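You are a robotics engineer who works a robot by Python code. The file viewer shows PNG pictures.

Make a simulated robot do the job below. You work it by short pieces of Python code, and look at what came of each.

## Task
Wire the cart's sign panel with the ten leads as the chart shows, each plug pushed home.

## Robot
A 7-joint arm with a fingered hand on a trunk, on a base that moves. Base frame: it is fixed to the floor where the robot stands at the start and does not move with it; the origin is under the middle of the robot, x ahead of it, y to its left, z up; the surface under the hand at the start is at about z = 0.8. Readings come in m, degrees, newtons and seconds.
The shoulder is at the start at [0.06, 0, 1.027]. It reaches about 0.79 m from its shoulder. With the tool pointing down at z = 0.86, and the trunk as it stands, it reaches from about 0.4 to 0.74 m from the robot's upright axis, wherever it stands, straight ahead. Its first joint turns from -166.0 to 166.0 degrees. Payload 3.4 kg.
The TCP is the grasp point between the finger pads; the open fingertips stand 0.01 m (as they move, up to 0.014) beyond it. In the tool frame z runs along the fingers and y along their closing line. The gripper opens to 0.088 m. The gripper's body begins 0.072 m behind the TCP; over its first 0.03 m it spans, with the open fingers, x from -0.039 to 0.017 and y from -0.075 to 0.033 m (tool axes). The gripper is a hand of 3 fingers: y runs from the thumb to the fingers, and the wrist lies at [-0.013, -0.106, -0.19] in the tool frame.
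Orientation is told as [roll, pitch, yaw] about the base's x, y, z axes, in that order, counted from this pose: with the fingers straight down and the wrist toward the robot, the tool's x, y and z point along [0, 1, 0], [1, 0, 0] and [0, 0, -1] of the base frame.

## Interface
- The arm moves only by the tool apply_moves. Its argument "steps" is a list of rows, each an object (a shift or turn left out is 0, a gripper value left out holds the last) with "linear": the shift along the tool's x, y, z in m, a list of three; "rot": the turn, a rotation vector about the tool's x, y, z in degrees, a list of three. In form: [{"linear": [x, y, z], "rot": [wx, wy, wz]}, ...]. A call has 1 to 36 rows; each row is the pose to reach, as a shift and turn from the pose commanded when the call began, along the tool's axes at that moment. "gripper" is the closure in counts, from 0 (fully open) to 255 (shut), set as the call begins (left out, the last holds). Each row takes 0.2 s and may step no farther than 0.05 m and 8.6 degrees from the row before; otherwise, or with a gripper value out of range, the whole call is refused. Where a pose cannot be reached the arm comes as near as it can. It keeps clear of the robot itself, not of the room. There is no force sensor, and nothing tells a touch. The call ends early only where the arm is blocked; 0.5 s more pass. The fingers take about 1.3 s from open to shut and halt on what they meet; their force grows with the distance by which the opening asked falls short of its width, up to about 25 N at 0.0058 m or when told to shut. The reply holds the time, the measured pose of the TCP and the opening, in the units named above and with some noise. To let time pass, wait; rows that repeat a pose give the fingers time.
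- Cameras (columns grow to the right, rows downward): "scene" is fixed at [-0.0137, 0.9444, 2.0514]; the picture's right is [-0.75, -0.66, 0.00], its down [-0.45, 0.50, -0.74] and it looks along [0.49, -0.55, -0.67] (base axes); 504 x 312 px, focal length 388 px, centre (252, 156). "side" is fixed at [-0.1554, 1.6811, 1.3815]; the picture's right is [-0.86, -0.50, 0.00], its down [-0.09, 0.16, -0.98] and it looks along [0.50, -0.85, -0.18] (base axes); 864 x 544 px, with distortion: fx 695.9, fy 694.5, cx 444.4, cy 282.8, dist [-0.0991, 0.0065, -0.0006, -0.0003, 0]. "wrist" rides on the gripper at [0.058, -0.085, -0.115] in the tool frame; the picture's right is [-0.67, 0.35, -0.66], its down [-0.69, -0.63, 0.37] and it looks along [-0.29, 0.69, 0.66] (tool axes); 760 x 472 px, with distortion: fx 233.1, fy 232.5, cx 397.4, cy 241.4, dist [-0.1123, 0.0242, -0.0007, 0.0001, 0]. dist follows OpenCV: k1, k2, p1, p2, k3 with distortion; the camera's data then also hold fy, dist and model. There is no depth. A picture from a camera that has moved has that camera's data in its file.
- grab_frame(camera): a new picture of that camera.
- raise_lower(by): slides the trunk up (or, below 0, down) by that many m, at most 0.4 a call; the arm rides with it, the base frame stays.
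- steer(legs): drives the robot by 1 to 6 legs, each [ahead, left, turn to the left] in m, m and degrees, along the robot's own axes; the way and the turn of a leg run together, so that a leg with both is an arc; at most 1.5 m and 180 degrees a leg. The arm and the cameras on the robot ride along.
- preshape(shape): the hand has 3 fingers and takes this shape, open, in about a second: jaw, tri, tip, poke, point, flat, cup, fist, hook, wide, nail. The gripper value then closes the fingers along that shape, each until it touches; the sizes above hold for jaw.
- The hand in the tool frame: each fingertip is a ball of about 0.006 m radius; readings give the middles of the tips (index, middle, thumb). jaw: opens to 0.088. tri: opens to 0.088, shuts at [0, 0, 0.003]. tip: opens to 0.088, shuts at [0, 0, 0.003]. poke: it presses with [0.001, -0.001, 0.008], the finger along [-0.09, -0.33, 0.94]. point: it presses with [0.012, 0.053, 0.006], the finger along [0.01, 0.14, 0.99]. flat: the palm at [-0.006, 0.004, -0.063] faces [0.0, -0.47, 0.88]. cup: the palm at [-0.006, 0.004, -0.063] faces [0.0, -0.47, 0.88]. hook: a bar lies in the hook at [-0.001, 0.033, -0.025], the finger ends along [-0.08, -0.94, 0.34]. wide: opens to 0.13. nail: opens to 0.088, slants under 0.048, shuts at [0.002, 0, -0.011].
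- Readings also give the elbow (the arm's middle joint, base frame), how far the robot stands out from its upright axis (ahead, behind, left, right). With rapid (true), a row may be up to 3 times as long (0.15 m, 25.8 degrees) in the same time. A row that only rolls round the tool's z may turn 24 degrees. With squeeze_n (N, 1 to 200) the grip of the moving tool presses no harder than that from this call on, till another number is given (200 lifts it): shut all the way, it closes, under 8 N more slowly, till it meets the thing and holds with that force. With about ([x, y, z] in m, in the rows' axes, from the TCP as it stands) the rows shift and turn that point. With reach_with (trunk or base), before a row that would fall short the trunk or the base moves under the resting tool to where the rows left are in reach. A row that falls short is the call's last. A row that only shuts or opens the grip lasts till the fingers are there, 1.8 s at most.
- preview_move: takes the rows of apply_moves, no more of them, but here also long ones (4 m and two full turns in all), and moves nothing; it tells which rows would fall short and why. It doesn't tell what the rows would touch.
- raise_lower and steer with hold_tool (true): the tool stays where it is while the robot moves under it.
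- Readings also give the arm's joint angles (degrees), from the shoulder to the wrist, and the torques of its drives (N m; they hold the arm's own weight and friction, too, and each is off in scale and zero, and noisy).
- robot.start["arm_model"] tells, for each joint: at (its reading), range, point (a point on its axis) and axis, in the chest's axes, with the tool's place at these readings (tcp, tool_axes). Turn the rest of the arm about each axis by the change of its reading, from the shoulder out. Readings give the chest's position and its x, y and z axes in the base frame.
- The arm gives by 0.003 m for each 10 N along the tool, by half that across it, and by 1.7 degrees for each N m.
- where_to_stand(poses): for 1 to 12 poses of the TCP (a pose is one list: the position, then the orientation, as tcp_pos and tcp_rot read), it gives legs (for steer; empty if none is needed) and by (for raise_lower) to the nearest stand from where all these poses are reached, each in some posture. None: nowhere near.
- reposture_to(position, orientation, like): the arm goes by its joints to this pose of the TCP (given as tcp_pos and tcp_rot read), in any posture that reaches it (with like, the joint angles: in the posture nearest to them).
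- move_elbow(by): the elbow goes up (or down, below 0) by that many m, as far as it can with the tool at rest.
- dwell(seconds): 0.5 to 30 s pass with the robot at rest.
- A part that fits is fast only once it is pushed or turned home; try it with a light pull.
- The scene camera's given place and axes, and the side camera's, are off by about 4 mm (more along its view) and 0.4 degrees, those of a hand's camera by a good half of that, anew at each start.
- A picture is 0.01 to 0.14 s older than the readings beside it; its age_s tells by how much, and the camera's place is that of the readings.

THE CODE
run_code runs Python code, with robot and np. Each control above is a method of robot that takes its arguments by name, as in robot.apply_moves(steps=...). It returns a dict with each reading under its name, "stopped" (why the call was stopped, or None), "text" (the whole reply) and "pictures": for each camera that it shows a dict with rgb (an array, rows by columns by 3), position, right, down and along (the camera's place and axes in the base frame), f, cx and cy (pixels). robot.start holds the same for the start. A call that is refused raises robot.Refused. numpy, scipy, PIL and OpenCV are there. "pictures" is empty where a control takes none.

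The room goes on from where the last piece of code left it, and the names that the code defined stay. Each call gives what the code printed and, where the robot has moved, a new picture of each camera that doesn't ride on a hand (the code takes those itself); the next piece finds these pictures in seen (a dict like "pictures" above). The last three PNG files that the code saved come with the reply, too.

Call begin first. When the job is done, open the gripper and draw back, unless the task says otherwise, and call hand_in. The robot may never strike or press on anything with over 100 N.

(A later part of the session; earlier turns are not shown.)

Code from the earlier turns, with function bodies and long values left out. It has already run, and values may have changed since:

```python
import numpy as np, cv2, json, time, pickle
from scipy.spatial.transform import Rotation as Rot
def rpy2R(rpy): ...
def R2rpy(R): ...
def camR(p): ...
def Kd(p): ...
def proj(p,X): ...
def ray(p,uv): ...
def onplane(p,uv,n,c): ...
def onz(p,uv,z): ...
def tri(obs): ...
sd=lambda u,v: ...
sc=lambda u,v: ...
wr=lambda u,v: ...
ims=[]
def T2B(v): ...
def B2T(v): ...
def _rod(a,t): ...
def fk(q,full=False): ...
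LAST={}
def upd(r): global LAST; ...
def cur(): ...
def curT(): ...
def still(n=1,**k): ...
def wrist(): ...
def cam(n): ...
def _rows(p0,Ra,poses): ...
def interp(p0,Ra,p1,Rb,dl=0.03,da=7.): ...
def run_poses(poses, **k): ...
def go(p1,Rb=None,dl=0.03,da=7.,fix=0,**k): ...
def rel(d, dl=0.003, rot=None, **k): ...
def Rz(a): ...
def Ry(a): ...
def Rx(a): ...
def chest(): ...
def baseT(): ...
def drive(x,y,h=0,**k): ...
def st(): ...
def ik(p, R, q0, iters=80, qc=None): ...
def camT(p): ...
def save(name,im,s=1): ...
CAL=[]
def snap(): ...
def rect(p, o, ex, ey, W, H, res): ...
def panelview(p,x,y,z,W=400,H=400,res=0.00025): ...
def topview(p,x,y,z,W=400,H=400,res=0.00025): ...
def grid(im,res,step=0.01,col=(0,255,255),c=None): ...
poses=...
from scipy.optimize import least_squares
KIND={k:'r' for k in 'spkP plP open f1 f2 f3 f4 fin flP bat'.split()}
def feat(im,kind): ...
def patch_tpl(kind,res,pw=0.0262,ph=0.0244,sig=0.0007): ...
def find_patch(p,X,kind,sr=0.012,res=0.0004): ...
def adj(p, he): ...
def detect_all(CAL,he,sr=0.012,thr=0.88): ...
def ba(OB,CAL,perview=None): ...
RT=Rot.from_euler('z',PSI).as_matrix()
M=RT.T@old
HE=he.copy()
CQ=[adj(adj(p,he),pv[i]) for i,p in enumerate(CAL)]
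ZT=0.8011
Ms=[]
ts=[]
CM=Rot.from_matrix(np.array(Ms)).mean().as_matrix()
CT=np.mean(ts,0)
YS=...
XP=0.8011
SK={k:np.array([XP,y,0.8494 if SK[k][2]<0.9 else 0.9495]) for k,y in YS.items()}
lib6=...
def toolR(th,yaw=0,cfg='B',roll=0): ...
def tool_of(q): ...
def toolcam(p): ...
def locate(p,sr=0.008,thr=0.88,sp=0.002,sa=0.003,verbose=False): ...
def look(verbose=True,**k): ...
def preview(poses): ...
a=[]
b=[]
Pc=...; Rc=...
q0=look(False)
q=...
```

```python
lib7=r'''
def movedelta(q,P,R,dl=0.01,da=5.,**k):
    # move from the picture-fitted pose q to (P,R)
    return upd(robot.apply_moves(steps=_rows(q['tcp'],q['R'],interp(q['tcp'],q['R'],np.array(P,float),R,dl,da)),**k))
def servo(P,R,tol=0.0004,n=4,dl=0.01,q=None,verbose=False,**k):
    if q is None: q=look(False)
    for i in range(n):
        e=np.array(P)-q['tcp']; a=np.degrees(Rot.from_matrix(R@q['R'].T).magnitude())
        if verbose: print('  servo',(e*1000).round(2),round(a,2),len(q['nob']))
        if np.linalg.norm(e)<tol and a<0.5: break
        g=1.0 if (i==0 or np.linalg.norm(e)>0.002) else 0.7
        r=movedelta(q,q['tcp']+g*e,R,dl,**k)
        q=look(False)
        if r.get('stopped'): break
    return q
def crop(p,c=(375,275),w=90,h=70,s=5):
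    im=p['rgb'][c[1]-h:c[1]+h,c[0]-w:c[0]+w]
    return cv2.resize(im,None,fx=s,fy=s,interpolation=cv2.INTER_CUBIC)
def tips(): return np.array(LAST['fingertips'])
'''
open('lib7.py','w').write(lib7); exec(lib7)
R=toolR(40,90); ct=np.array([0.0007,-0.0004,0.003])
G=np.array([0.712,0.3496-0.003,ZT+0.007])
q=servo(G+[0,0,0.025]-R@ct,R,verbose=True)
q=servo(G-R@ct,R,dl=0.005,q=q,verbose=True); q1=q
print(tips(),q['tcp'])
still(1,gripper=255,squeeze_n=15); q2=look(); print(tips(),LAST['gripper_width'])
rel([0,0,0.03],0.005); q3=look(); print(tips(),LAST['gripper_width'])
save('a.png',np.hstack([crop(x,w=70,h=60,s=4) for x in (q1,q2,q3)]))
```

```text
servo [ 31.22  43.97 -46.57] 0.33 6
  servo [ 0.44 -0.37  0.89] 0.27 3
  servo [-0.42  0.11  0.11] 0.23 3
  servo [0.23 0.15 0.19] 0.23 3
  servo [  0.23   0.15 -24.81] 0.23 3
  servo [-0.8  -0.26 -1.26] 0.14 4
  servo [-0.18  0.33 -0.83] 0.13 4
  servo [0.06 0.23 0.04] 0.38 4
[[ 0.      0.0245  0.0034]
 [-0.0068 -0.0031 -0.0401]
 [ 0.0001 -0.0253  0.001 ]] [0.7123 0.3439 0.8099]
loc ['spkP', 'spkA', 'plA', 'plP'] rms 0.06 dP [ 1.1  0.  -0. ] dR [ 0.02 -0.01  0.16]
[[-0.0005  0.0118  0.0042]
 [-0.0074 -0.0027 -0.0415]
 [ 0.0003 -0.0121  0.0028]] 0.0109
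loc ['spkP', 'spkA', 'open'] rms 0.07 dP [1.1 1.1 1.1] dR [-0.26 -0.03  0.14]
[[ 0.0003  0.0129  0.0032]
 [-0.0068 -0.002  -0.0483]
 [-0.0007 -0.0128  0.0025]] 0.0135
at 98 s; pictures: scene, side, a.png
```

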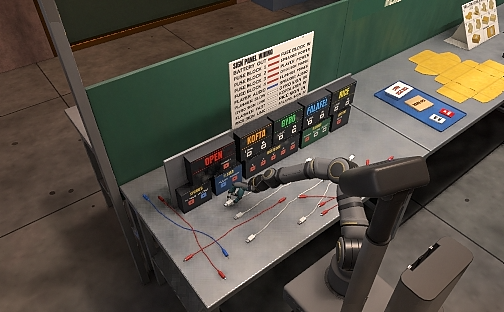

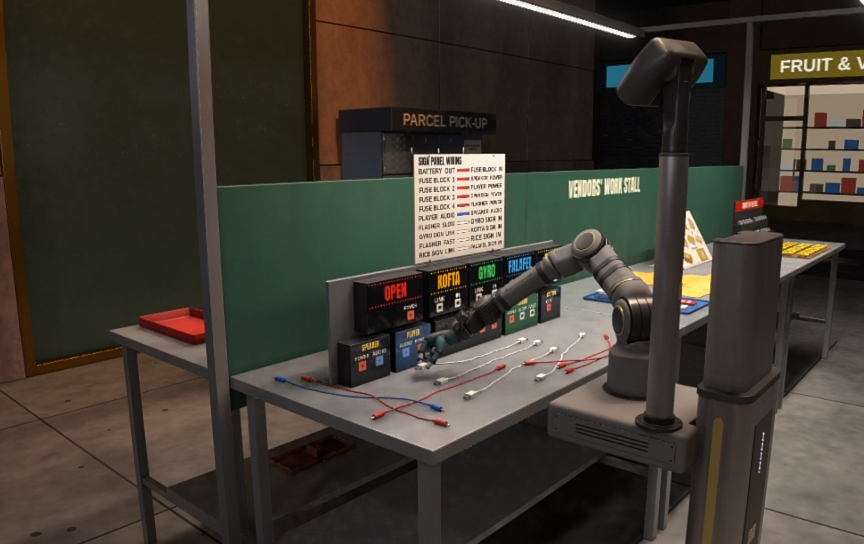

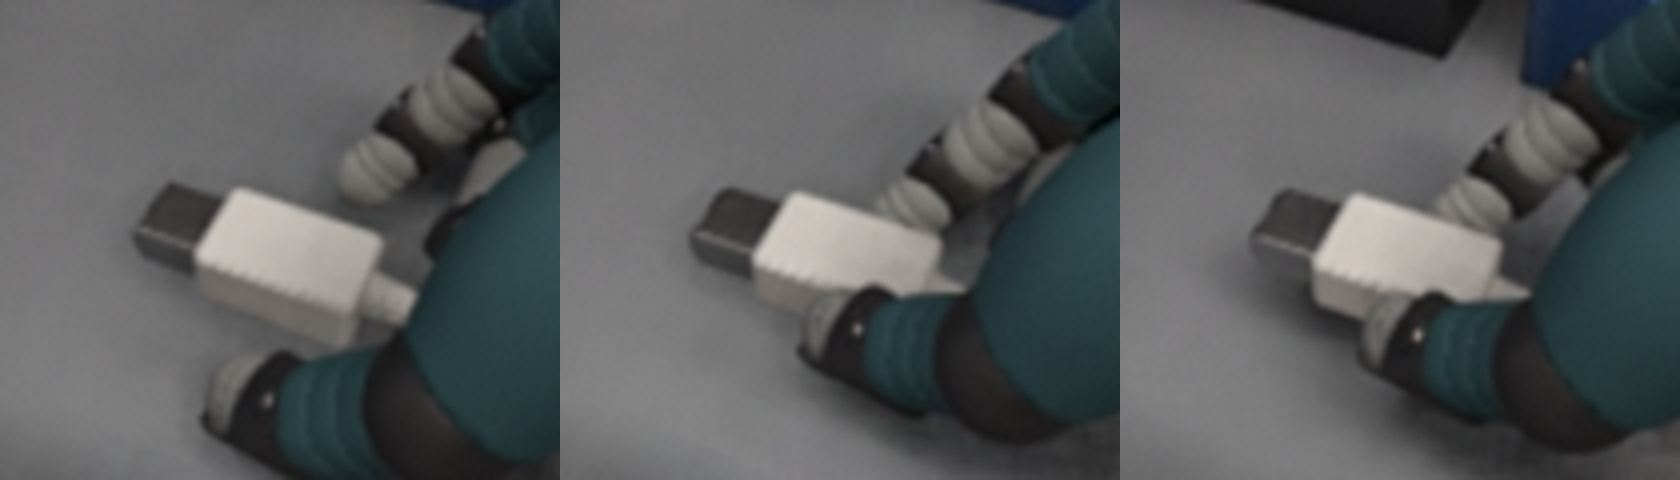

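```python
lib8=r'''
from scipy.ndimage import map_coordinates, gaussian_filter1d
# plug frame: origin at the middle of the body's front face, x toward the tip
DIM={'w':dict(L=0.027,W=0.017,H=0.012,tl=0.012,tw=0.012,th=0.008),
     'r':dict(L=0.028,W=0.012,tl=0.0095,tw=0.0055),'b':dict(L=0.028,W=0.011,tl=0.014,tw=0.0035)}
def _hit_box(o,X,lo,hi):
    d=X-o; d=np.where(np.abs(d)<1e-9,1e-9,d); t1=(lo-o)/d; t2=(hi-o)/d
    tn=np.minimum(t1,t2).max(1); tf=np.maximum(t1,t2).min(1)
    return (tn<tf)&(tn<0.998)
def box_edges(lo,hi,o,skip=None,step=0.0012,m=0.0015):
    out=[]
    for a in range(3):
        b,c=[i for i in range(3) if i!=a]
        for sb in(0,1):
            for sc in(0,1):
                vb=(lo,hi)[sb][b]; vc=(lo,hi)[sc][c]
                fb=(o[b]-vb)*(2*sb-1)/np.linalg.norm(o); fc=(o[c]-vc)*(2*sc-1)/np.linalg.norm(o)
                if fb<=0 and fc<=0: continue
                if skip and skip(a,b,sb,c,sc): continue
                sil=not(fb>0 and fc>0)
                thin=min([f for f in(fb,fc) if f>0])<0.2
                n=max(2,int((hi[a]-lo[a]-2*m)/step))
                for t in np.linspace(lo[a]+m,hi[a]-m,n):
                    X=np.zeros(3); X[a]=t; X[b]=vb; X[c]=vc; T=np.zeros(3); T[a]=1
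                    N=np.zeros(3); N[b]=2*sb-1; N[c]=2*sc-1
                    out.append((X,T,N,sil,0.4 if thin else 1.))
    return out
def model_pts(kind,o,D=None):
    D=D or DIM[kind]; pts=[]
    if kind=='w':
        lo=np.array([-D['L'],-D['W']/2,-D['H']/2]); hi=np.array([0,D['W']/2,D['H']/2])
        l2=np.array([0,-D['tw']/2,-D['th']/2]); h2=np.array([D['tl'],D['tw']/2,D['th']/2])
        for e in box_edges(lo,hi,o):
            X=e[0][None]
            if _hit_box(o,X,l2+1e-4,h2)[0]: continue
            if _hit_box(o,X,np.array([-D['L']-0.01,-0.0035,-0.0035]),np.array([-D['L']-1e-4,0.0035,0.0035]))[0]: continue
            pts.append(e+('body',))
        for e in box_edges(l2,h2,o,skip=lambda a,b,sb,c,sc:(a!=0 and b==0 and sb==0),m=0.0022):
            if not e[3]: continue
            if _hit_box(o,e[0][None],lo-0.0007,hi+0.0007)[0]: continue
            pts.append(e[:4]+(0.5,'tongue'))
    else:
        r=D['W']/2; rho=np.hypot(o[1],o[2]); a0=np.arctan2(o[2],o[1]); da=np.arccos(r/rho)
        for s in(-1,1):
            a=a0+s*da; N=np.array([0,np.cos(a),np.sin(a)])
            for x in np.arange(-D['L']+0.0015,-0.001,0.001): pts.append((np.array([x,0,0])+r*N,np.array([1.,0,0]),N,True,1.,'body'))
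        for x,sg in((0,1),(-D['L'],-1)):
            facing=(o[0]-x)*sg>0
            for t in np.linspace(-1.25,1.25,15):
                for far in ((0,1) if facing else (0,)):
                    a=a0+t+np.pi*far; N=np.array([0,np.cos(a),np.sin(a)]); X=np.array([x,0,0])+r*N
                    rr=D['tw']/2+0.0008 if sg>0 else 0.0042
                    if (far or not facing) and abs(np.sin(t))*r<rr: 
                        if far or sg<0 or True:
                            if far or sg<0: continue
                    if facing and not far: continue
                    pts.append((X,np.array([0,-np.sin(a),np.cos(a)]),np.array([sg,0,0.]),True,1.,'front' if sg>0 else 'rear'))
    return pts
def chan(p,kind):
    f=p['rgb'].astype(np.float32)
    if kind=='r': return f[...,0]-0.5*(f[...,1]+f[...,2])
    if kind=='b': return f[...,2]-f[...,0]
    return f.mean(2)
def measure(p,F,kind,c,R,sr,mask=None,D=None):
    o=R.T@(p['position']-c); pts=model_pts(kind,o,D)
    X=np.array([e[0] for e in pts]); T=np.array([e[1] for e in pts]); N=np.array([e[2] for e in pts])
    u=proj(p,c+X@R.T); t=proj(p,c+(X+T*1e-4)@R.T)-u; t/=np.linalg.norm(t,axis=1)[:,None]
    n=np.stack([t[:,1],-t[:,0]],1)
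    inn=np.array([[-DIM[kind]['L']/2 if e[5]!='tongue' else DIM[kind]['tl']/2,0,0] for e in pts])
    w=u-proj(p,c+inn@R.T); n*=np.sign((n*w).sum(1))[:,None]
    s=np.arange(-sr-1,sr+1.01,0.25)
    prof=0
    for k in(-0.5,0.5):
        S=u[:,None,:]+s[None,:,None]*n[:,None,:]+k*t[:,None,:]
        prof=prof+map_coordinates(F,[S[...,1],S[...,0]],order=3,mode='nearest',prefilter=False)/2
    g=gaussian_filter1d(prof,1.5,axis=1,order=1)*4
    out=[]
    for i,e in enumerate(pts):
        if mask is not None and mask(u[i]): continue
        gi=g[i]
        if kind!='w': gi=-gi
        elif e[5]=='body' and e[3]: gi=np.where(gi<0,-gi,0.6*gi)
        else: gi=np.abs(gi)
        sc=gi*np.exp(-0.5*(s/(sr*0.9))**2); loc=[j for j in range(4,len(s)-4) if gi[j]>=gi[j-1] and gi[j]>gi[j+1]]
        if not loc: continue
        j=max(loc,key=lambda j:sc[j])
        if gi[j]<(3 if kind=='w' else 7): continue
        d=s[j]+0.25*0.5*(gi[j-1]-gi[j+1])/(gi[j-1]-2*gi[j]+gi[j+1])
        out.append((e[0],u[i]+d*n[i],n[i],e[4]*min(1,gi[j]/(10 if kind=='w' else 20)),e[3] and e[5]!='tongue',e[5]))
    return out,u
from scipy.ndimage import spline_filter
def fit_plug(ps,kind,c,R,prior=None,mask=None,srs=(5,3,2,1.5),D=None,dil0=0.,dils=0.15):
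    if isinstance(ps,dict): ps=[ps]
    Fs=[spline_filter(chan(p,kind),3) for p in ps]; c=np.array(c,float); dil=dil0
    for sr in srs:
        ms=[measure(p,F,kind,c,R,sr,mask,D)[0] for p,F in zip(ps,Fs)]
        ar=[(p,np.array([e[0] for e in m]),np.array([e[1] for e in m]),np.array([e[2] for e in m]),np.array([e[3] for e in m]),np.array([e[4] for e in m])) for p,m in zip(ps,ms) if len(m)>3]
        if not ar: return dict(c=c,R=R,n=0,rms=9,ms=ms,kind=kind,dil=0,inl=0)
        def f(x):
            cc=c+x[:3]; RR=R@Rot.from_rotvec(x[3:6]).as_matrix()
            r=[(((proj(p,cc+X@RR.T)-U)*n).sum(1)+x[6]*sl)*w/0.35 for p,X,U,n,w,sl in ar]
            r=np.concatenate(r); k=0.35*sr; r=np.sign(r)*np.sqrt(np.log1p((r*0.35/k)**2))*k/0.35
            pr=[(x[6]-dil0)/dils]+([x[3]/0.01] if kind!='w' else [])
            return np.concatenate([r,pr,prior(cc,RR) if prior else [],x[:3]/0.02,x[3:6]/1.0])
        s=least_squares(f,np.r_[np.zeros(6),dil],x_scale=[1e-3]*3+[0.05]*3+[1],diff_step=None)
        c=c+s.x[:3]; R=R@Rot.from_rotvec(s.x[3:6]).as_matrix(); dil=s.x[6]
    n=sum(len(a[1]) for a in ar); res=s.fun[:n]*0.35
    return dict(c=c,R=R,n=n,rms=float(res.std()),inl=int((np.abs(res)<0.4).sum()),ms=ms,kind=kind,dil=dil,cov=np.linalg.inv(s.jac.T@s.jac),cost=s.cost)
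def draw_fit(p,f,i=0,s=6,w=45,h=36,extra=None):
    k=f['kind']; c,R=f['c'],f['R']; u0=proj(p,c-R[:,0]*0.006); x0=int(u0[0])-w; y0=int(u0[1])-h
    im=cv2.warpAffine(p['rgb'],np.array([[s,0,(-x0+.5)*s-.5],[0,s,(-y0+.5)*s-.5]],float),(2*w*s,2*h*s),flags=cv2.INTER_CUBIC)
    to=lambda u:tuple(int(round(v)) for v in ((np.array(u)-[x0,y0]+.5)*s-.5))
    for e in model_pts(k,R.T@(p['position']-c)): cv2.circle(im,to(proj(p,c+R@e[0])),1,(0,255,0),-1)
    if i is not None:
        for e in f['ms'][i]: cv2.circle(im,to(e[1]),1,(255,0,255) if k!='r' else (0,255,255),-1)
    cv2.drawMarker(im,to(proj(p,c+R[:,0]*DIM[k]['tl'])),(255,255,0),cv2.MARKER_CROSS,8)
    if extra is not None:
        for X in extra: cv2.drawMarker(im,to(proj(p,X)),(0,200,255),cv2.MARKER_TILTED_CROSS,8)
    return im
def ypr(R): return Rot.from_matrix(R).as_euler('ZYX',degrees=True).round(1)
'''
open('lib8.py','w').write(lib8); exec(lib8)
vs=[0,1,2,4,12]
ps=[CQ[i] for i in vs]
c0=np.array([0.6645,-0.130,ZT+0.006]); R0_=Rz(-88.5)
for L,W,H in [(0.026,0.016,0.012),(0.027,0.017,0.012),(0.026,0.016,0.011),(0.026,0.016,0.013),(0.026,0.017,0.012),(0.026,0.017,0.013),(0.027,0.016,0.012)]:
    DIM['w'].update(L=L,W=W,H=H)
    f=fit_plug(ps,'w',c0,R0_,dils=1); print(L,W,H,f['c'],ypr(f['R']),f['n'],round(f['rms'],3),f['inl'],round(f['dil'],2))
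DIM['w'].update(L=0.026,W=0.016,H=0.012); f=fit_plug(ps,'w',c0,R0_,dils=1)
row=np.hstack([draw_fit(p,f,i,5,32,26) for i,p in enumerate(ps)])
ps=[CQ[i] for i in [13,14,15,16,17]]
for L,W in [(0.028,0.012),(0.027,0.012),(0.029,0.012),(0.028,0.013),(0.028,0.011)]:
    DIM['r'].update(L=L,W=W)
    f=fit_plug(ps,'r',[0.607,0.138,ZT+0.006],Rz(-90),dils=1); print(L,W,f['c'],ypr(f['R']),f['n'],round(f['rms'],3),f['inl'],round(f['dil'],2))
DIM['r'].update(L=0.028,W=0.012); f=fit_plug(ps,'r',[0.607,0.138,ZT+0.006],Rz(-90),dils=1)
save('a.png',np.vstack([row,np.hstack([draw_fit(p,f,i,5,32,26) for i,p in enumerate(ps)])]))
```

```text
0.026 0.016 0.012 [ 0.6653 -0.1298  0.8051] [-87.5   0.5   4.6] 573 0.283 483 0.17
0.027 0.017 0.012 [ 0.6653 -0.1304  0.8053] [-88.   -0.1   2.2] 607 0.258 537 -0.5
0.026 0.016 0.011 [ 0.6652 -0.1297  0.8056] [-87.6   0.7   3.9] 560 0.311 450 0.26
0.026 0.016 0.013 [ 0.6655 -0.1298  0.8048] [-87.5   0.4   5.6] 585 0.277 495 0.04
0.026 0.017 0.012 [ 0.6654 -0.1303  0.8052] [-87.8   0.3   2.3] 582 0.315 469 -0.46
0.026 0.017 0.013 [ 0.6655 -0.1305  0.8048] [-88.1  -0.3   3.3] 591 0.314 480 -0.64
0.027 0.016 0.012 [ 0.6653 -0.1303  0.8051] [-88.   -0.1   4.3] 595 0.243 537 0.05
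0.028 0.012 [0.6072 0.1392 0.8062] [-91.2  -6.6  -0.1] 330 0.282 290 0.29
0.027 0.012 [0.6073 0.1392 0.8056] [-90.4  -2.6  -0.1] 320 0.261 283 0.28
0.029 0.012 [0.6072 0.1392 0.8066] [-91.7  -9.5  -0.1] 336 0.296 281 0.3
0.028 0.013 [0.6073 0.1385 0.8062] [-90.6  -3.6  -0.1] 337 0.252 300 -0.69
0.028 0.011 [0.6072 0.1396 0.807 ] [-91.1 -10.1  -0.1] 277 0.309 228 1.02
at 98 s; pictures: a.png
```

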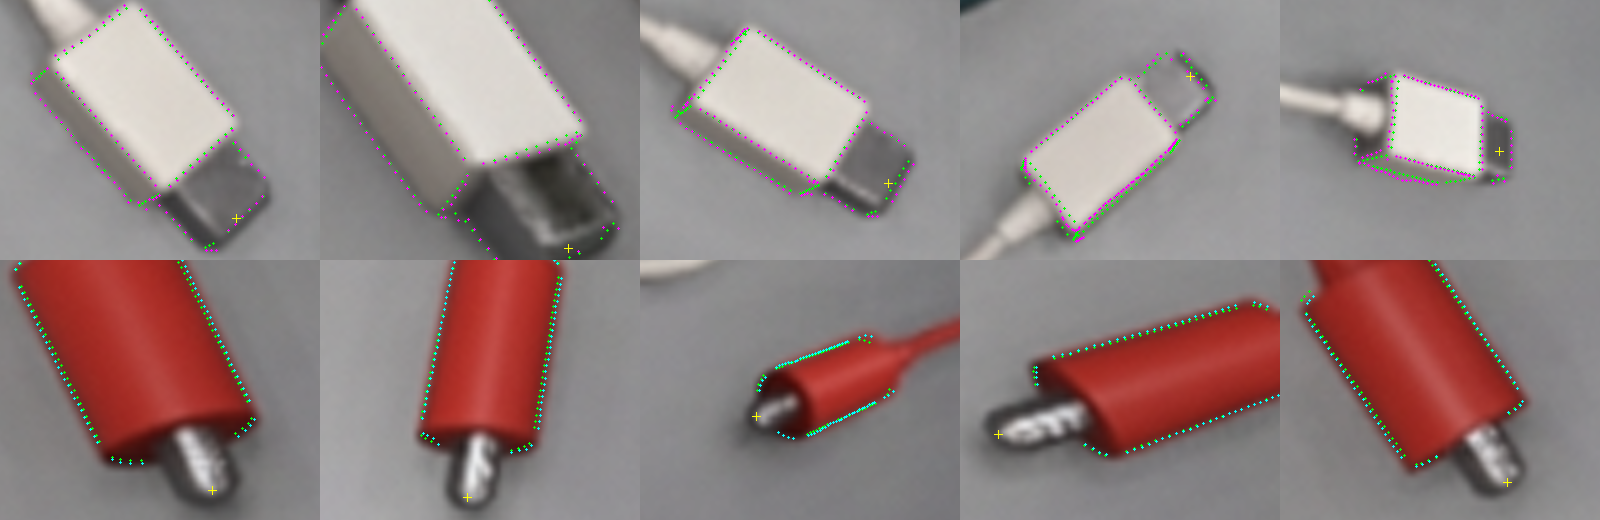

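```python
ZT=0.7992
def table_prior(zc,sz=0.0002,sa=0.5,kind='w'):
    def pr(c,R):
        r=[(c[2]-zc)/sz,np.degrees(R[2,0])/sa]
        if kind=='w': r.append(np.degrees(R[2,1])/sa)
        return r
    return pr
ps=[CQ[i] for i in vs]
import itertools
out=[]
for L,W,H in itertools.product([0.0265,0.027,0.0275,0.028],[0.016,0.0165,0.017],[0.011,0.012,0.013]):
    DIM['w'].update(L=L,W=W,H=H)
    f=fit_plug(ps,'w',[0.6653,-0.1303,0.8052],Rz(-88),dils=1,prior=table_prior(0.8052,0.01),srs=(2,1.5)); out.append((round(f['rms'],3),L,W,H,f['c'],f['n'],f['inl'],round(f['dil'],2)))
for o in sorted(out,key=lambda o:o[0])[:6]: print(o)
_,L,W,H,*_=sorted(out,key=lambda o:o[0])[0]; DIM['w'].update(L=L,W=W,H=H)
from matplotlib.path import Path
THUMB=Path([(362,286),(372,282),(386,283),(401,280),(404,262),(420,240),(470,240),(470,340),(360,340),(359,298)])
mk=lambda u:THUMB.contains_point(u)
ims=[]
for q in (q1,q2,q3):
    f=fit_plug(q,'w',q['tcp']+q['R']@ct+[0,0.016,-0.002],Rz(90),mask=mk if q is not q1 else None,dils=0.1)
    print(f['c'],ypr(f['R']),f['n'],round(f['rms'],3),round(f['dil'],2),'tool',q['R'].T@(f['c']-f['R'][:,0]*0.016-q['tcp']),'sd',np.sqrt(np.diag(f['cov']))[:6].round(4))
    ims.append(draw_fit(q,f))
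save('a.png',np.hstack(ims))
```

```text
(0.236, 0.028, 0.017, 0.013, array([ 0.6654, -0.1308,  0.805 ]), 604, 549, np.float64(-0.79))
(0.238, 0.0275, 0.017, 0.012, array([ 0.6653, -0.1306,  0.8053]), 601, 550, np.float64(-0.55))
(0.238, 0.028, 0.017, 0.012, array([ 0.6653, -0.1307,  0.8053]), 598, 552, np.float64(-0.62))
(0.242, 0.0275, 0.017, 0.013, array([ 0.6654, -0.1306,  0.805 ]), 612, 549, np.float64(-0.72))
(0.243, 0.0275, 0.0165, 0.013, array([ 0.6654, -0.1306,  0.8049]), 614, 555, np.float64(-0.46))
(0.245, 0.0275, 0.0165, 0.012, array([ 0.6653, -0.1305,  0.8052]), 606, 547, np.float64(-0.3))
Traceback (most recent call last):
  File "code19", line 17, in <module>
    from matplotlib.path import Path
ModuleNotFoundError: No module named 'matplotlib'
at 98 s; pictures: none, as the robot has not moved
```

```python
DIM['w'].update(L=0.0273,W=0.0162,H=0.012)
THUMB=np.array([(363,287),(372,282),(386,282),(401,280),(404,262),(420,240),(470,240),(470,340),(360,340),(362,298)],np.float32)
mk=lambda u:cv2.pointPolygonTest(THUMB,(float(u[0]),float(u[1])),True)>-1.5
ims=[]
for q in (q1,q2,q3):
    f=fit_plug(q,'w',q['tcp']+q['R']@ct+[0,0.016,-0.002],Rz(90),mask=mk if q is not q1 else None,dils=0.1,dil0=-0.1)
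    print(f['c'],ypr(f['R']),f['n'],round(f['rms'],3),round(f['dil'],2),'tool',q['R'].T@(f['c']-f['R'][:,0]*0.016-q['tcp']),'sd',np.sqrt(np.diag(f['cov']))[:6].round(4))
    ims.append(draw_fit(q,f))
save('a.png',np.hstack(ims))
```

```text
[0.7139 0.3642 0.8053] [91.1 -0.7 -5.6] 122 0.226 -0.22 tool [0.0002 0.0019 0.0065] sd [0.0004 0.0002 0.0006 0.0076 0.0174 0.01  ]
[0.7134 0.3645 0.8048] [91.2 -0.  -4.4] 74 0.222 -0.23 tool [0.0001 0.0015 0.007 ] sd [0.0006 0.0004 0.0008 0.0133 0.0212 0.0137]
[0.7113 0.3646 0.8361] [92.2 -1.2 -3.6] 68 0.159 -0.15 tool [ 0.0005 -0.0002  0.0052] sd [0.0006 0.0004 0.0008 0.0119 0.0196 0.0133]
at 98 s; pictures: a.png
```

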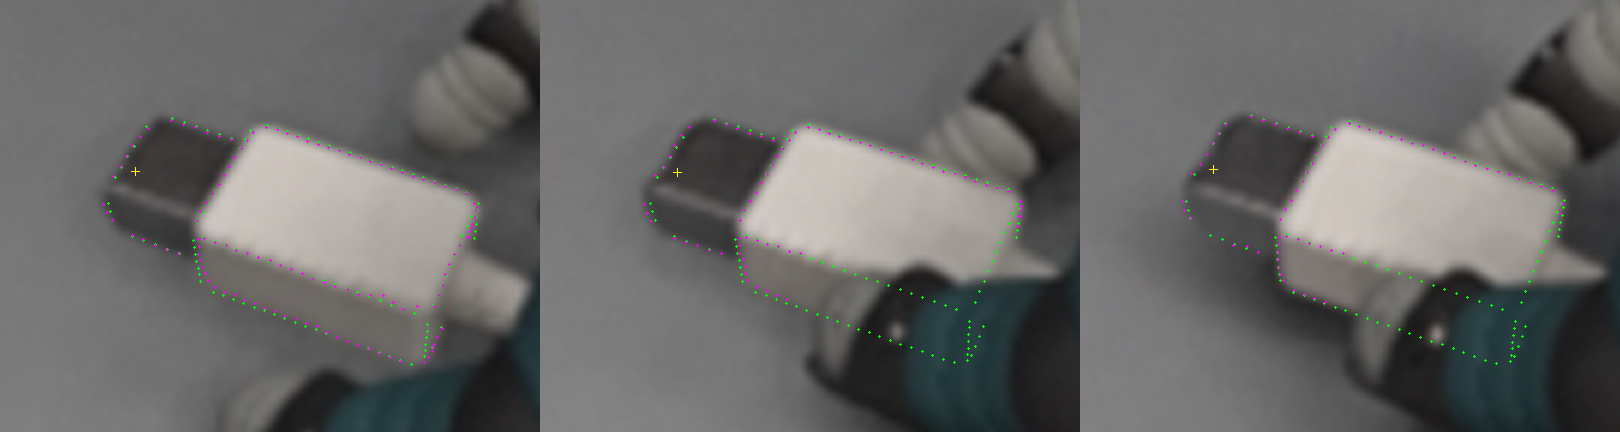

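```python
src=open('lib8.py').read()
src=src.replace("out.append((X,T,N,sil,0.4 if thin else 1.))","out.append((X,T,N,sil,0.4 if thin else 1.)); EID[tuple(X.round(5))]=(a,sb,sc)")
src=src.replace("def _hit_box","EID={}\nif 'EOFF' not in globals(): EOFF={}\ndef _hit_box")
src=src.replace("out.append((e[0],u[i]+d*n[i],n[i],e[4]*min(1,gi[j]/(10 if kind=='w' else 20)),e[3] and e[5]!='tongue',e[5]))",
 "key=(kind,e[5],EID.get(tuple(e[0].round(5))) if kind=='w' else None,bool(e[3])); d-=EOFF.get(key,0)\n        out.append((e[0],u[i]+d*n[i],n[i],e[4]*min(1,gi[j]/(10 if kind=='w' else 20)),e[3] and e[5]!='tongue',e[5],key))")
src=src.replace("DIM={'w':dict(L=0.027,W=0.017","DIM={'w':dict(L=0.0273,W=0.0162")
open('lib8.py','w').write(src); exec(src)
acc={}
for q in (q1,q2):
    f=fit_plug(q,'w',q['tcp']+q['R']@ct+[0,0.016,-0.002],Rz(90),mask=mk if q is not q1 else None,dils=0.01,dil0=0,prior=table_prior(ZT+0.006,0.00005,0.05))
    print(f['c'],ypr(f['R']),f['rms'],'tool',q['R'].T@(f['c']-f['R'][:,0]*0.016-q['tcp']))
    for e in f['ms'][0]: acc.setdefault(e[6],[]).append(float((e[1]-proj(q,f['c']+f['R']@e[0]))@e[2]))
for k,v in acc.items():
    print(k,len(v),np.round(np.median(v),2),np.round(np.std(v),2))
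    if len(v)>=4 and np.std(v)<0.4: EOFF[k]=float(np.median(v))
for q in (q1,q2,q3):
    f=fit_plug(q,'w',q['tcp']+q['R']@ct+[0,0.016,-0.002],Rz(90),mask=mk if q is not q1 else None,dils=0.1)
    print(f['c'],ypr(f['R']),f['n'],round(f['rms'],3),round(f['dil'],2),'tool',q['R'].T@(f['c']-f['R'][:,0]*0.016-q['tcp']))
go([0.70,0.30,0.88],toolR(40,90),dl=0.015)
go([0.69,0.15,0.88],toolR(40,0),dl=0.015,da=6); st()
drive(0.11,-0.12); st()
q=look(); save('a.png',q['rgb'],1.5)
```

```text
[0.7138 0.3641 0.8052] [90.7 -0.  -0. ] 0.38197840849895626 tool [0.0002 0.0017 0.0063]
[0.7128 0.3642 0.8052] [91.2 -0.  -0. ] 0.29993706319993935 tool [0.0001 0.0009 0.0065]
('w', 'body', (0, 0, 1), True) 40 -0.05 0.11
('w', 'body', (0, 1, 0), True) 24 -1.0 0.63
('w', 'body', (0, 1, 1), False) 27 1.15 0.37
('w', 'body', (1, 0, 0), True) 4 -0.03 0.15
('w', 'body', (1, 0, 1), False) 14 0.31 0.36
('w', 'body', (1, 1, 1), True) 22 0.12 0.12
('w', 'body', (2, 0, 0), True) 8 -0.53 0.36
('w', 'body', (2, 0, 1), False) 5 0.83 0.55
('w', 'body', (2, 1, 1), True) 13 -0.68 0.32
('w', 'tongue', (0, 0, 1), True) 12 0.02 0.07
('w', 'tongue', (0, 1, 0), True) 10 -0.37 0.1
('w', 'tongue', (1, 1, 1), True) 12 0.36 0.19
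('w', 'tongue', (2, 1, 1), True) 6 0.74 0.42
[0.7143 0.3644 0.8047] [91.  -0.2 -1.3] 122 0.21 -0.14 tool [0.0001 0.0022 0.0069]
[0.7126 0.364  0.8057] [90.9  0.4  1.1] 75 0.207 -0.05 tool [0.0004 0.0006 0.0059]
[0.7118 0.3649 0.8354] [92.1 -1.4  0.4] 69 0.195 -0.02 tool [0.0002 0.0003 0.0059]
t 104.4 tcpT [0.691  0.1487 0.8772] rpyT [ 40.2   0.  -89.9] w 0.0138 q [41.4, 44.3, 50.1, 108.0, 71.7, -60.7, -5.1] base [ 0.106  0.255 -0.15 ] chestz 1.0261
t 106.9 tcpT [ 0.696  -0.2235  0.8785] rpyT [ 40.2   0.1 -89.6] w 0.0118 q [41.4, 44.3, 50.1, 108.0, 71.6, -60.7, -5.1] base [ 0.11  -0.119  0.35 ] chestz 1.025
loc ['flP', 'flS', 'flF', 'bat', 'faL', 'faI', 'rL', 'rI'] rms 0.07 dP [-0.9  0.9  0.6] dR [-0.1   0.08  0.01]
at 107 s; pictures: scene, side, a.png
```

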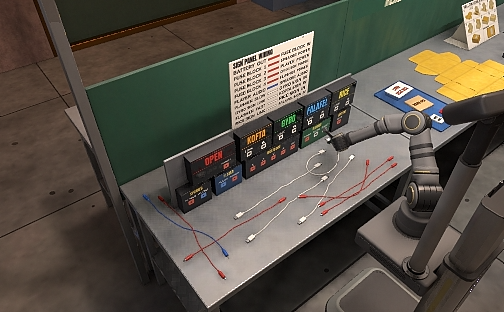

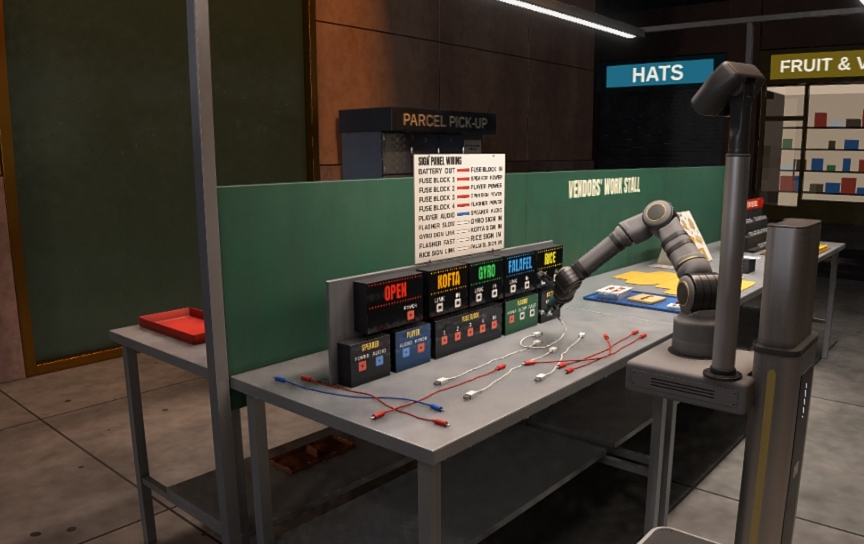

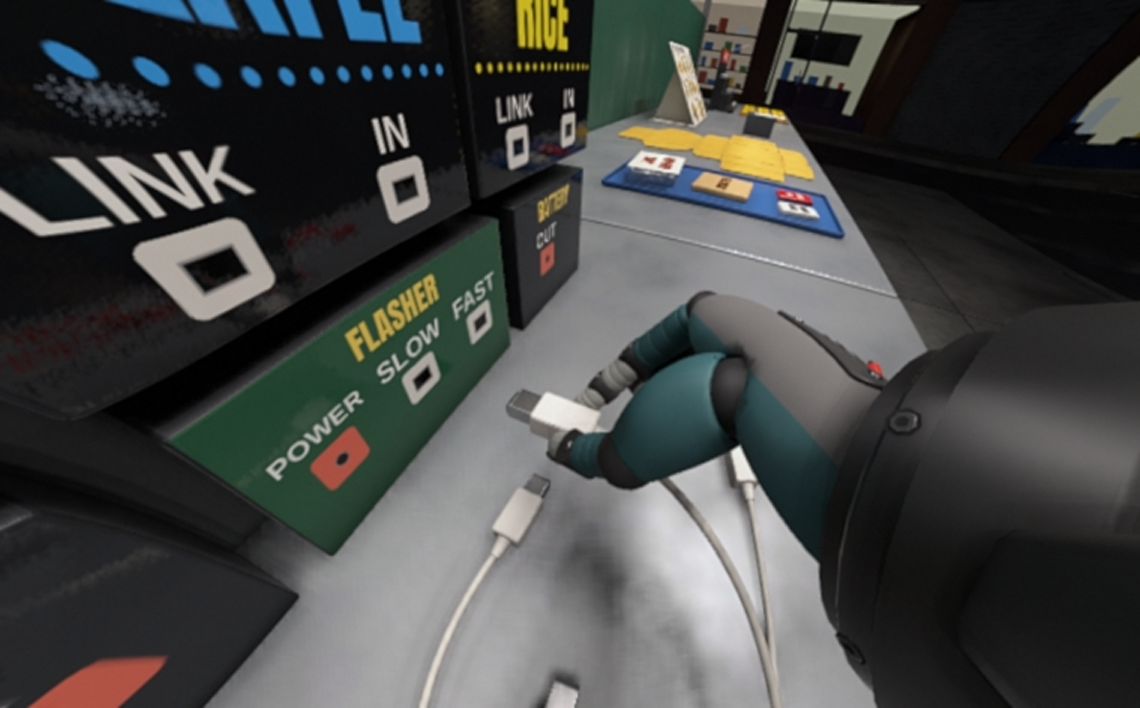

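```python
lib9=r'''
ct=np.array([0.0003,0.0003,0.003])
THUMBS={'w':np.array([(363,287),(372,282),(386,282),(401,280),(404,262),(420,240),(470,240),(470,340),(360,340),(362,298)],np.float32)}
def maskf(kind):
    T=THUMBS[kind]
    return lambda u:cv2.pointPolygonTest(T,(float(u[0]),float(u[1])),True)>-1.5
H={}   # the held plug: kind, c, R (tool frame), g (grip distance behind the front face)
YT={'w':0.0006,'r':0.0006,'b':0.0006}
def inhand(q,multi=False,sy=0.0003,syaw=2.,verbose=True,update=True,srs=(3,2,1.5)):
    k=H['kind']; p=toolcam(q); g=H['g']
    def pr(c,R):
        r=[((c-R[:,0]*g)[1]-YT[k])/sy,np.degrees(R[1,0])/syaw]
        if k=='w': r.append(np.degrees(R[1,2])/3.)
        return r
    best=None
    for a in ([0,-8,8,-16,16,-25,25] if multi else [0]):
        R=Ry(a)@H['R']; c=H['c']-H['R'][:,0]*g+R[:,0]*g
        f=fit_plug(p,k,c,R,prior=pr,mask=maskf(k),dils=0.1,srs=(5,3,2,1.5) if multi else srs)
        if best is None or f['inl']>best['inl']: best=f
    f=best
    if update and f['inl']>20: H['c'],H['R']=f['c'],f['R']
    f['cw']=q['tcp']+q['R']@f['c']; f['Rw']=q['R']@f['R']; f['tip']=f['cw']+f['Rw'][:,0]*DIM[k]['tl']; f['p']=p
    if verbose: print(' plug tip',f['tip'],'ypr',ypr(f['Rw']),'grip',((f['c']-f['R'][:,0]*g)*1000).round(1),'n',f['n'],f['inl'],'rms %.2f dil %.2f'%(f['rms'],f['dil']))
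    return f
def tool_for(tip,Rp=np.eye(3),keep=None):
    # tool pose that puts the held plug's tip at tip with attitude Rp
    k=H['kind']; Rh=H['R']
    if k!='w':
        x=Rh[:,0]; y=np.array([0,-1.,0]); y=y-x*(x@y); y/=np.linalg.norm(y); Rh=np.array([x,y,np.cross(x,y)]).T
    R=Rp@Rh.T
    return np.array(tip)-R@(H['c']+H['R'][:,0]*DIM[k]['tl']),R
def tilt(R): return np.degrees(np.arctan2(R[0,2],-R[2,2]))
'''
open('lib9.py','w').write(lib9); exec(lib9)
H.update(kind='w',g=0.016,c=q3['R'].T@(f['c']-q3['tcp']),R=q3['R'].T@f['R'])
f=inhand(q,multi=True); ims=[draw_fit(f['p'],f)]
S=SK['flS']
P,R=tool_for(S-[0.03,0,0]); print(P,R2rpy(R),tilt(R))
q=servo(P,R,q=q,verbose=True); f=inhand(q); ims.append(draw_fit(f['p'],f))
save('a.png',np.hstack(ims)); st()
```

```text
plug tip [ 0.7293 -0.2246  0.8767] ypr [ 0.6 -4.1  5.7] grip [1.  0.8 5.7] n 76 74 rms 0.16 dil -0.16
[ 0.739  -0.2351  0.8533] [ 35.9972  -5.6731 -90.2037] 36.11773760272326
  servo [ 41.99 -10.98 -25.08] 7.13 8
  servo [-1.1   0.23  0.43] 0.28 6
  servo [-0.51  0.76 -0.21] 0.32 6
  servo [ 0.15 -0.3  -0.47] 0.39 7
 plug tip [ 0.7705 -0.236   0.849 ] ypr [0.4 0.5 0.3] grip [0.9 0.9 5.7] n 77 74 rms 0.17 dil -0.17
t 112.7 tcpT [ 0.7371 -0.2354  0.852 ] rpyT [ 36.   -5.6 -90.2] w 0.0118 q [32.0, 54.6, 44.1, 92.1, 71.7, -65.1, -14.4] base [ 0.11  -0.119  0.35 ] chestz 1.025
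at 113 s; pictures: scene, side, a.png
```

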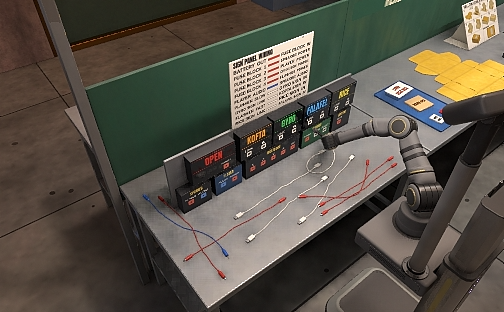

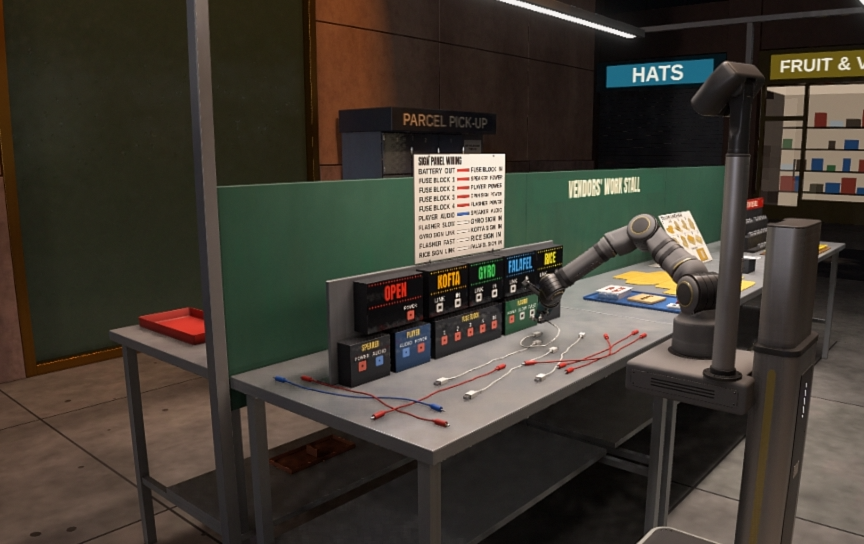

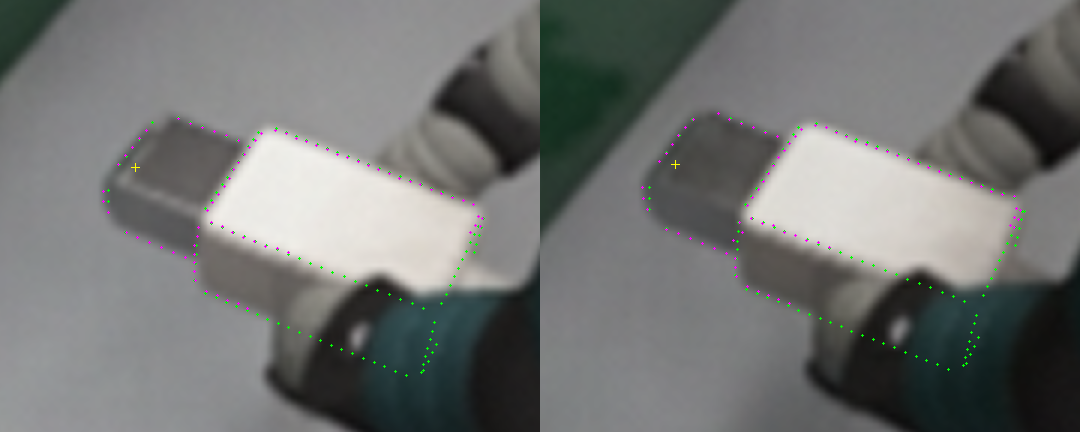

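```python
P,R=tool_for(S-[0.003,0,0])
q=servo(P,R,q=q,dl=0.005,tol=0.0003,n=5,verbose=True); f=inhand(q,update=False)
def dq(q,f,S,**k):
    g=dict(f); g['c']=f['cw']; g['R']=f['Rw']; return draw_fit(q,g,extra=[S],**k)
ims=[dq(q,f,S)]
for d in [0.001,0.005]:
    P,R=tool_for(S+[d,0,0]); movedelta(q,P,R,dl=0.001); q=look(); print(d,(q['tcp']-P)*1000,LAST['joint torques'],tips()[[0,2]].ravel()); f=inhand(q,update=False); ims.append(dq(q,f,S))
save('a.png',np.hstack(ims))
```

```text
servo [27.58 -0.04  0.14] 0.74 6
  servo [ 0.51 -0.35 -0.65] 0.21 5
  servo [-0.76  0.07  0.37] 0.5 4
  servo [ 0.28  0.75 -0.33] 0.24 4
  servo [0.17 0.4  0.03] 0.42 5
 plug tip [ 0.7991 -0.2382  0.8506] ypr [-3.8 -1.7 -0.1] grip [1.7 0.9 6.6] n 77 75 rms 0.21 dil -0.12
loc ['flP', 'flF', 'faL', 'faI'] rms 0.08 dP [ 0.4 -0.8 -0.1] dR [-0.09  0.11  0.03]
0.001 [-0.3479  0.5247 -0.8205] [0.44, -11.31, 3.51, -3.89, -0.63, 0.0, 0.08] [ 0.0002  0.0118  0.0032  0.0011 -0.0134  0.0026]
 plug tip [ 0.802  -0.2364  0.8494] ypr [-1.3 -2.7 -1.9] grip [0.8 0.9 6.3] n 76 65 rms 0.25 dil -0.02
loc ['flP', 'flF', 'faL', 'faI'] rms 0.02 dP [ 0.6 -0.5  0.7] dR [ 0.03  0.16 -0.04]
0.005 [-2.0835 -0.9845  0.7877] [-3.76, -12.59, 6.25, -5.24, -1.52, 1.35, 0.06] [ 0.0097  0.0111  0.0029  0.0004 -0.0126  0.002 ]
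 plug tip [ 0.8016 -0.2359  0.8494] ypr [ 2.3  2.4 -5.1] grip [-0.8  0.7  4. ] n 65 49 rms 0.33 dil 0.02
at 123 s; pictures: scene, side, a.png
```

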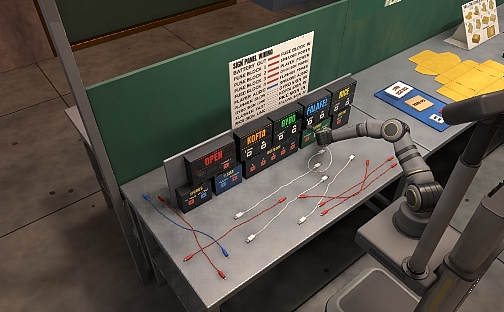

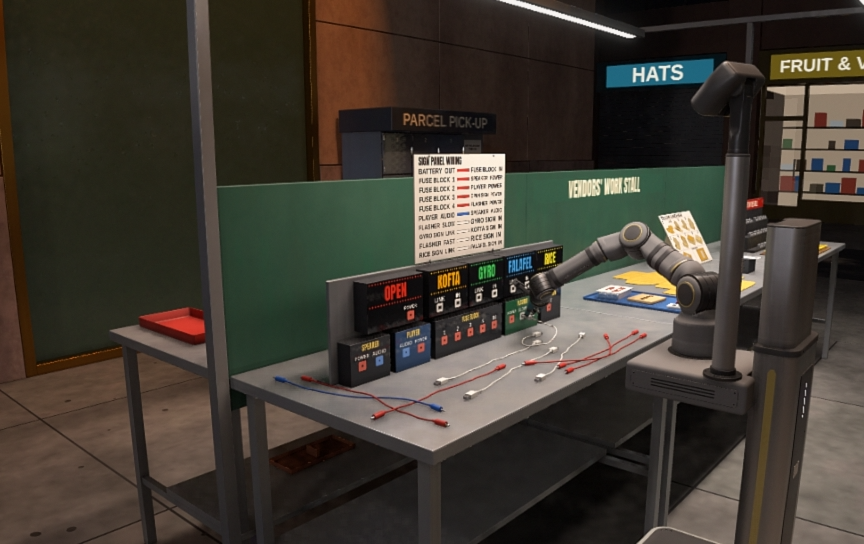

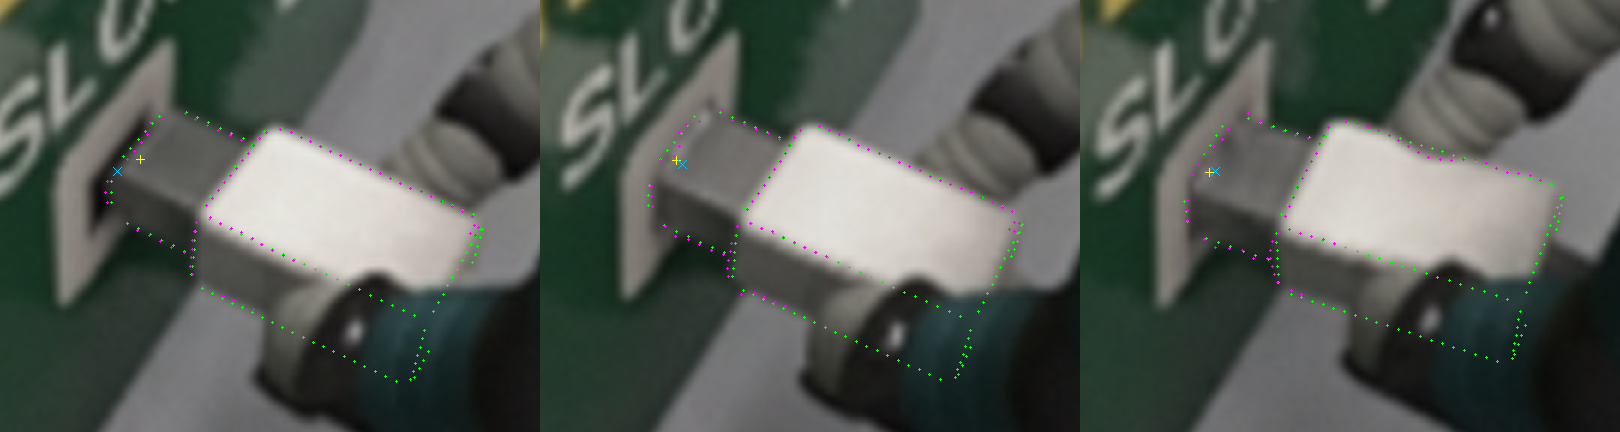

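```python
qa=q
rel([-0.012,0,0],0.002); q=look(); print(LAST['joint torques'],tips()[[0,2]].ravel(),LAST['gripper_width'])
f=inhand(q,multi=True,update=False)
save('a.png',np.hstack([crop(qa,(350,265),70,60,6),crop(q,(350,265),70,60,6)]))
im=cam('side')['rgb']; save('b.png',im[230:360,480:620],6)
```

```text
loc ['flP', 'flS', 'flF', 'faL', 'faI', 'rL'] rms 0.04 dP [ 0.6 -0.1 -0.2] dR [-0.01  0.16  0.01]
[0.12, -10.78, 3.7, -3.8, -0.48, -0.16, 0.06] [ 0.0002  0.0111  0.0027  0.0016 -0.0123  0.0021] 0.0133
 plug tip [ 0.7954 -0.2371  0.8467] ypr [-0.8 -1.6  2.5] grip [-0.6  0.7  8.5] n 55 45 rms 0.29 dil -0.05
at 126 s; pictures: scene, side, a.png, b.png
```

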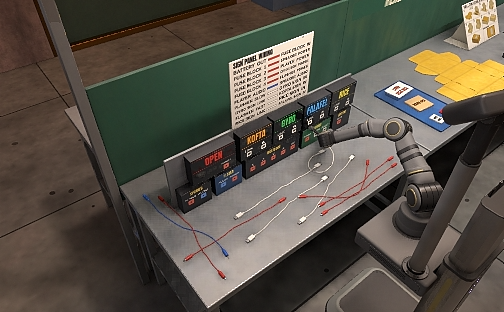

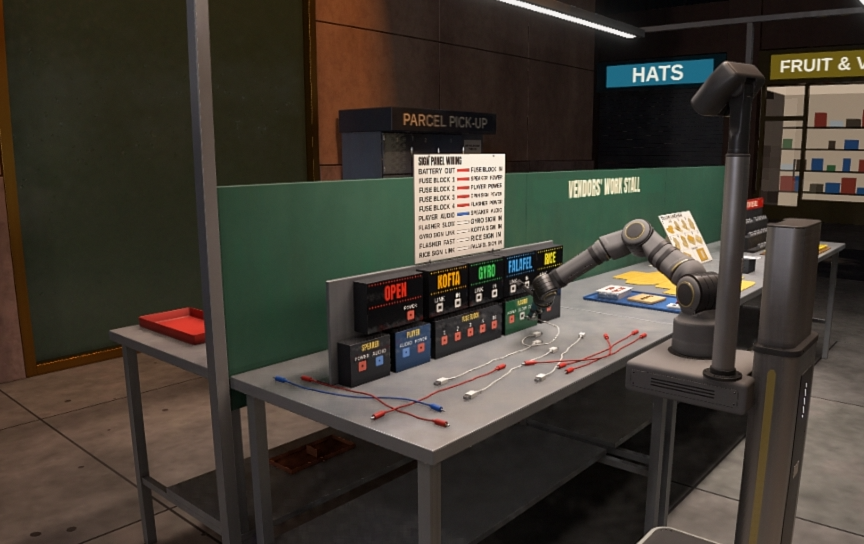

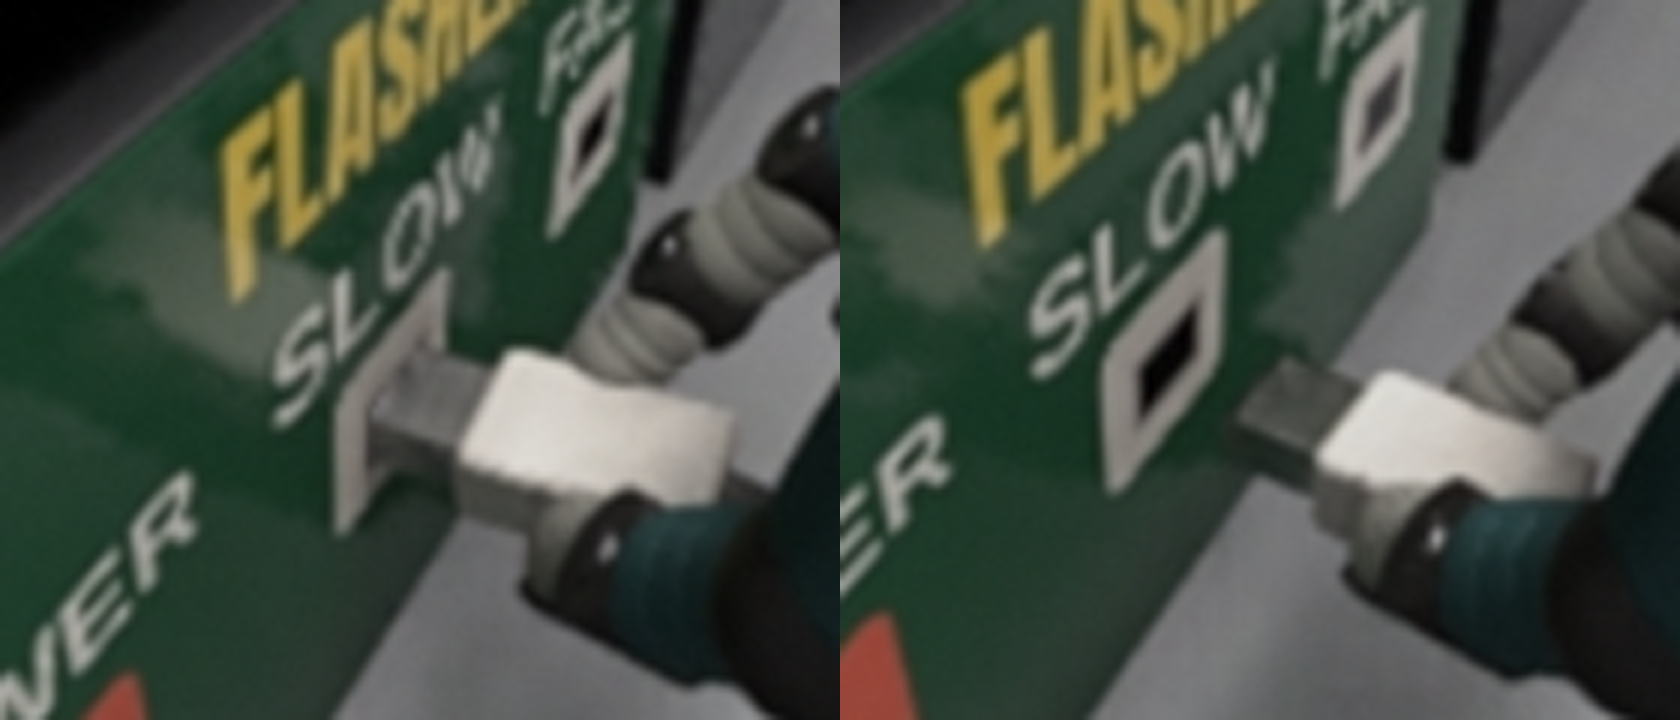

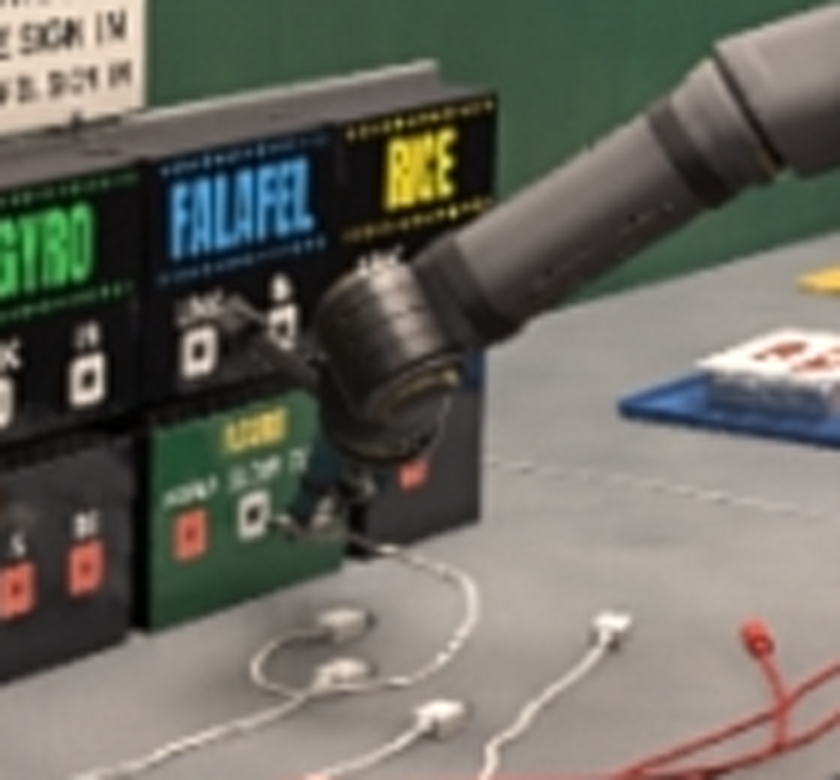

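```python
def sockview(q,S,res=0.00008,W=500,kind='w'):
    im=panelview(q,S[0],S[1],S[2],W,W,res); c=(W-1)/2
    im=np.clip(im.astype(float)*1.3,0,255).astype(np.uint8)
    if kind=='w': cv2.rectangle(im,(int(c-0.0066/res),int(c-0.0046/res)),(int(c+0.0066/res),int(c+0.0046/res)),(0,255,255),1)
    else: cv2.circle(im,(int(c),int(c)),int((0.0032 if kind=='r' else 0.0022)/res),(0,255,255),1)
    cv2.drawMarker(im,(int(c),int(c)),(0,255,255),cv2.MARKER_CROSS,8)
    return im
save('a.png',np.hstack([sockview(qa,S),sockview(q,S)]))
print(qa['tcp'],qa['position'],qa['st']['joint angles'])
J=lambda qq:(lambda pp,RR,pts,axs:np.vstack([np.cross(axs,pp-pts).T,axs.T]))(*fk(qq,True))
dt=np.array([-3.76,-12.59,6.25,-5.24,-1.52,1.35,0.06])-np.array([0.3,-11.0,3.6,-3.85,-0.55,-0.08,0.07])
Jm=J(qa['st']['joint angles']); w=1/np.array([.2,.2,.2,.15,.03,.03,.03])
F=np.linalg.lstsq(Jm[:3].T*w[:,None],dt*w,rcond=None)[0]; print('force by tool',F,dt-Jm[:3].T@F)
F=np.linalg.lstsq(Jm.T*w[:,None],dt*w,rcond=None)[0]; print(F)
```

```text
[ 0.7719 -0.2359  0.8541] [ 0.7508 -0.1368  0.9696] [27.5, 59.9, 42.4, 80.8, 72.4, -65.1, -19.1]
force by tool [7.0182 4.202  1.9539] [-0.7148  0.3029 -0.3701 -0.2677 -0.0331 -0.0243 -0.158 ]
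[11.6474  5.1773  0.6718 -0.3606  0.5946 -0.6309]
at 126 s; pictures: a.png
```

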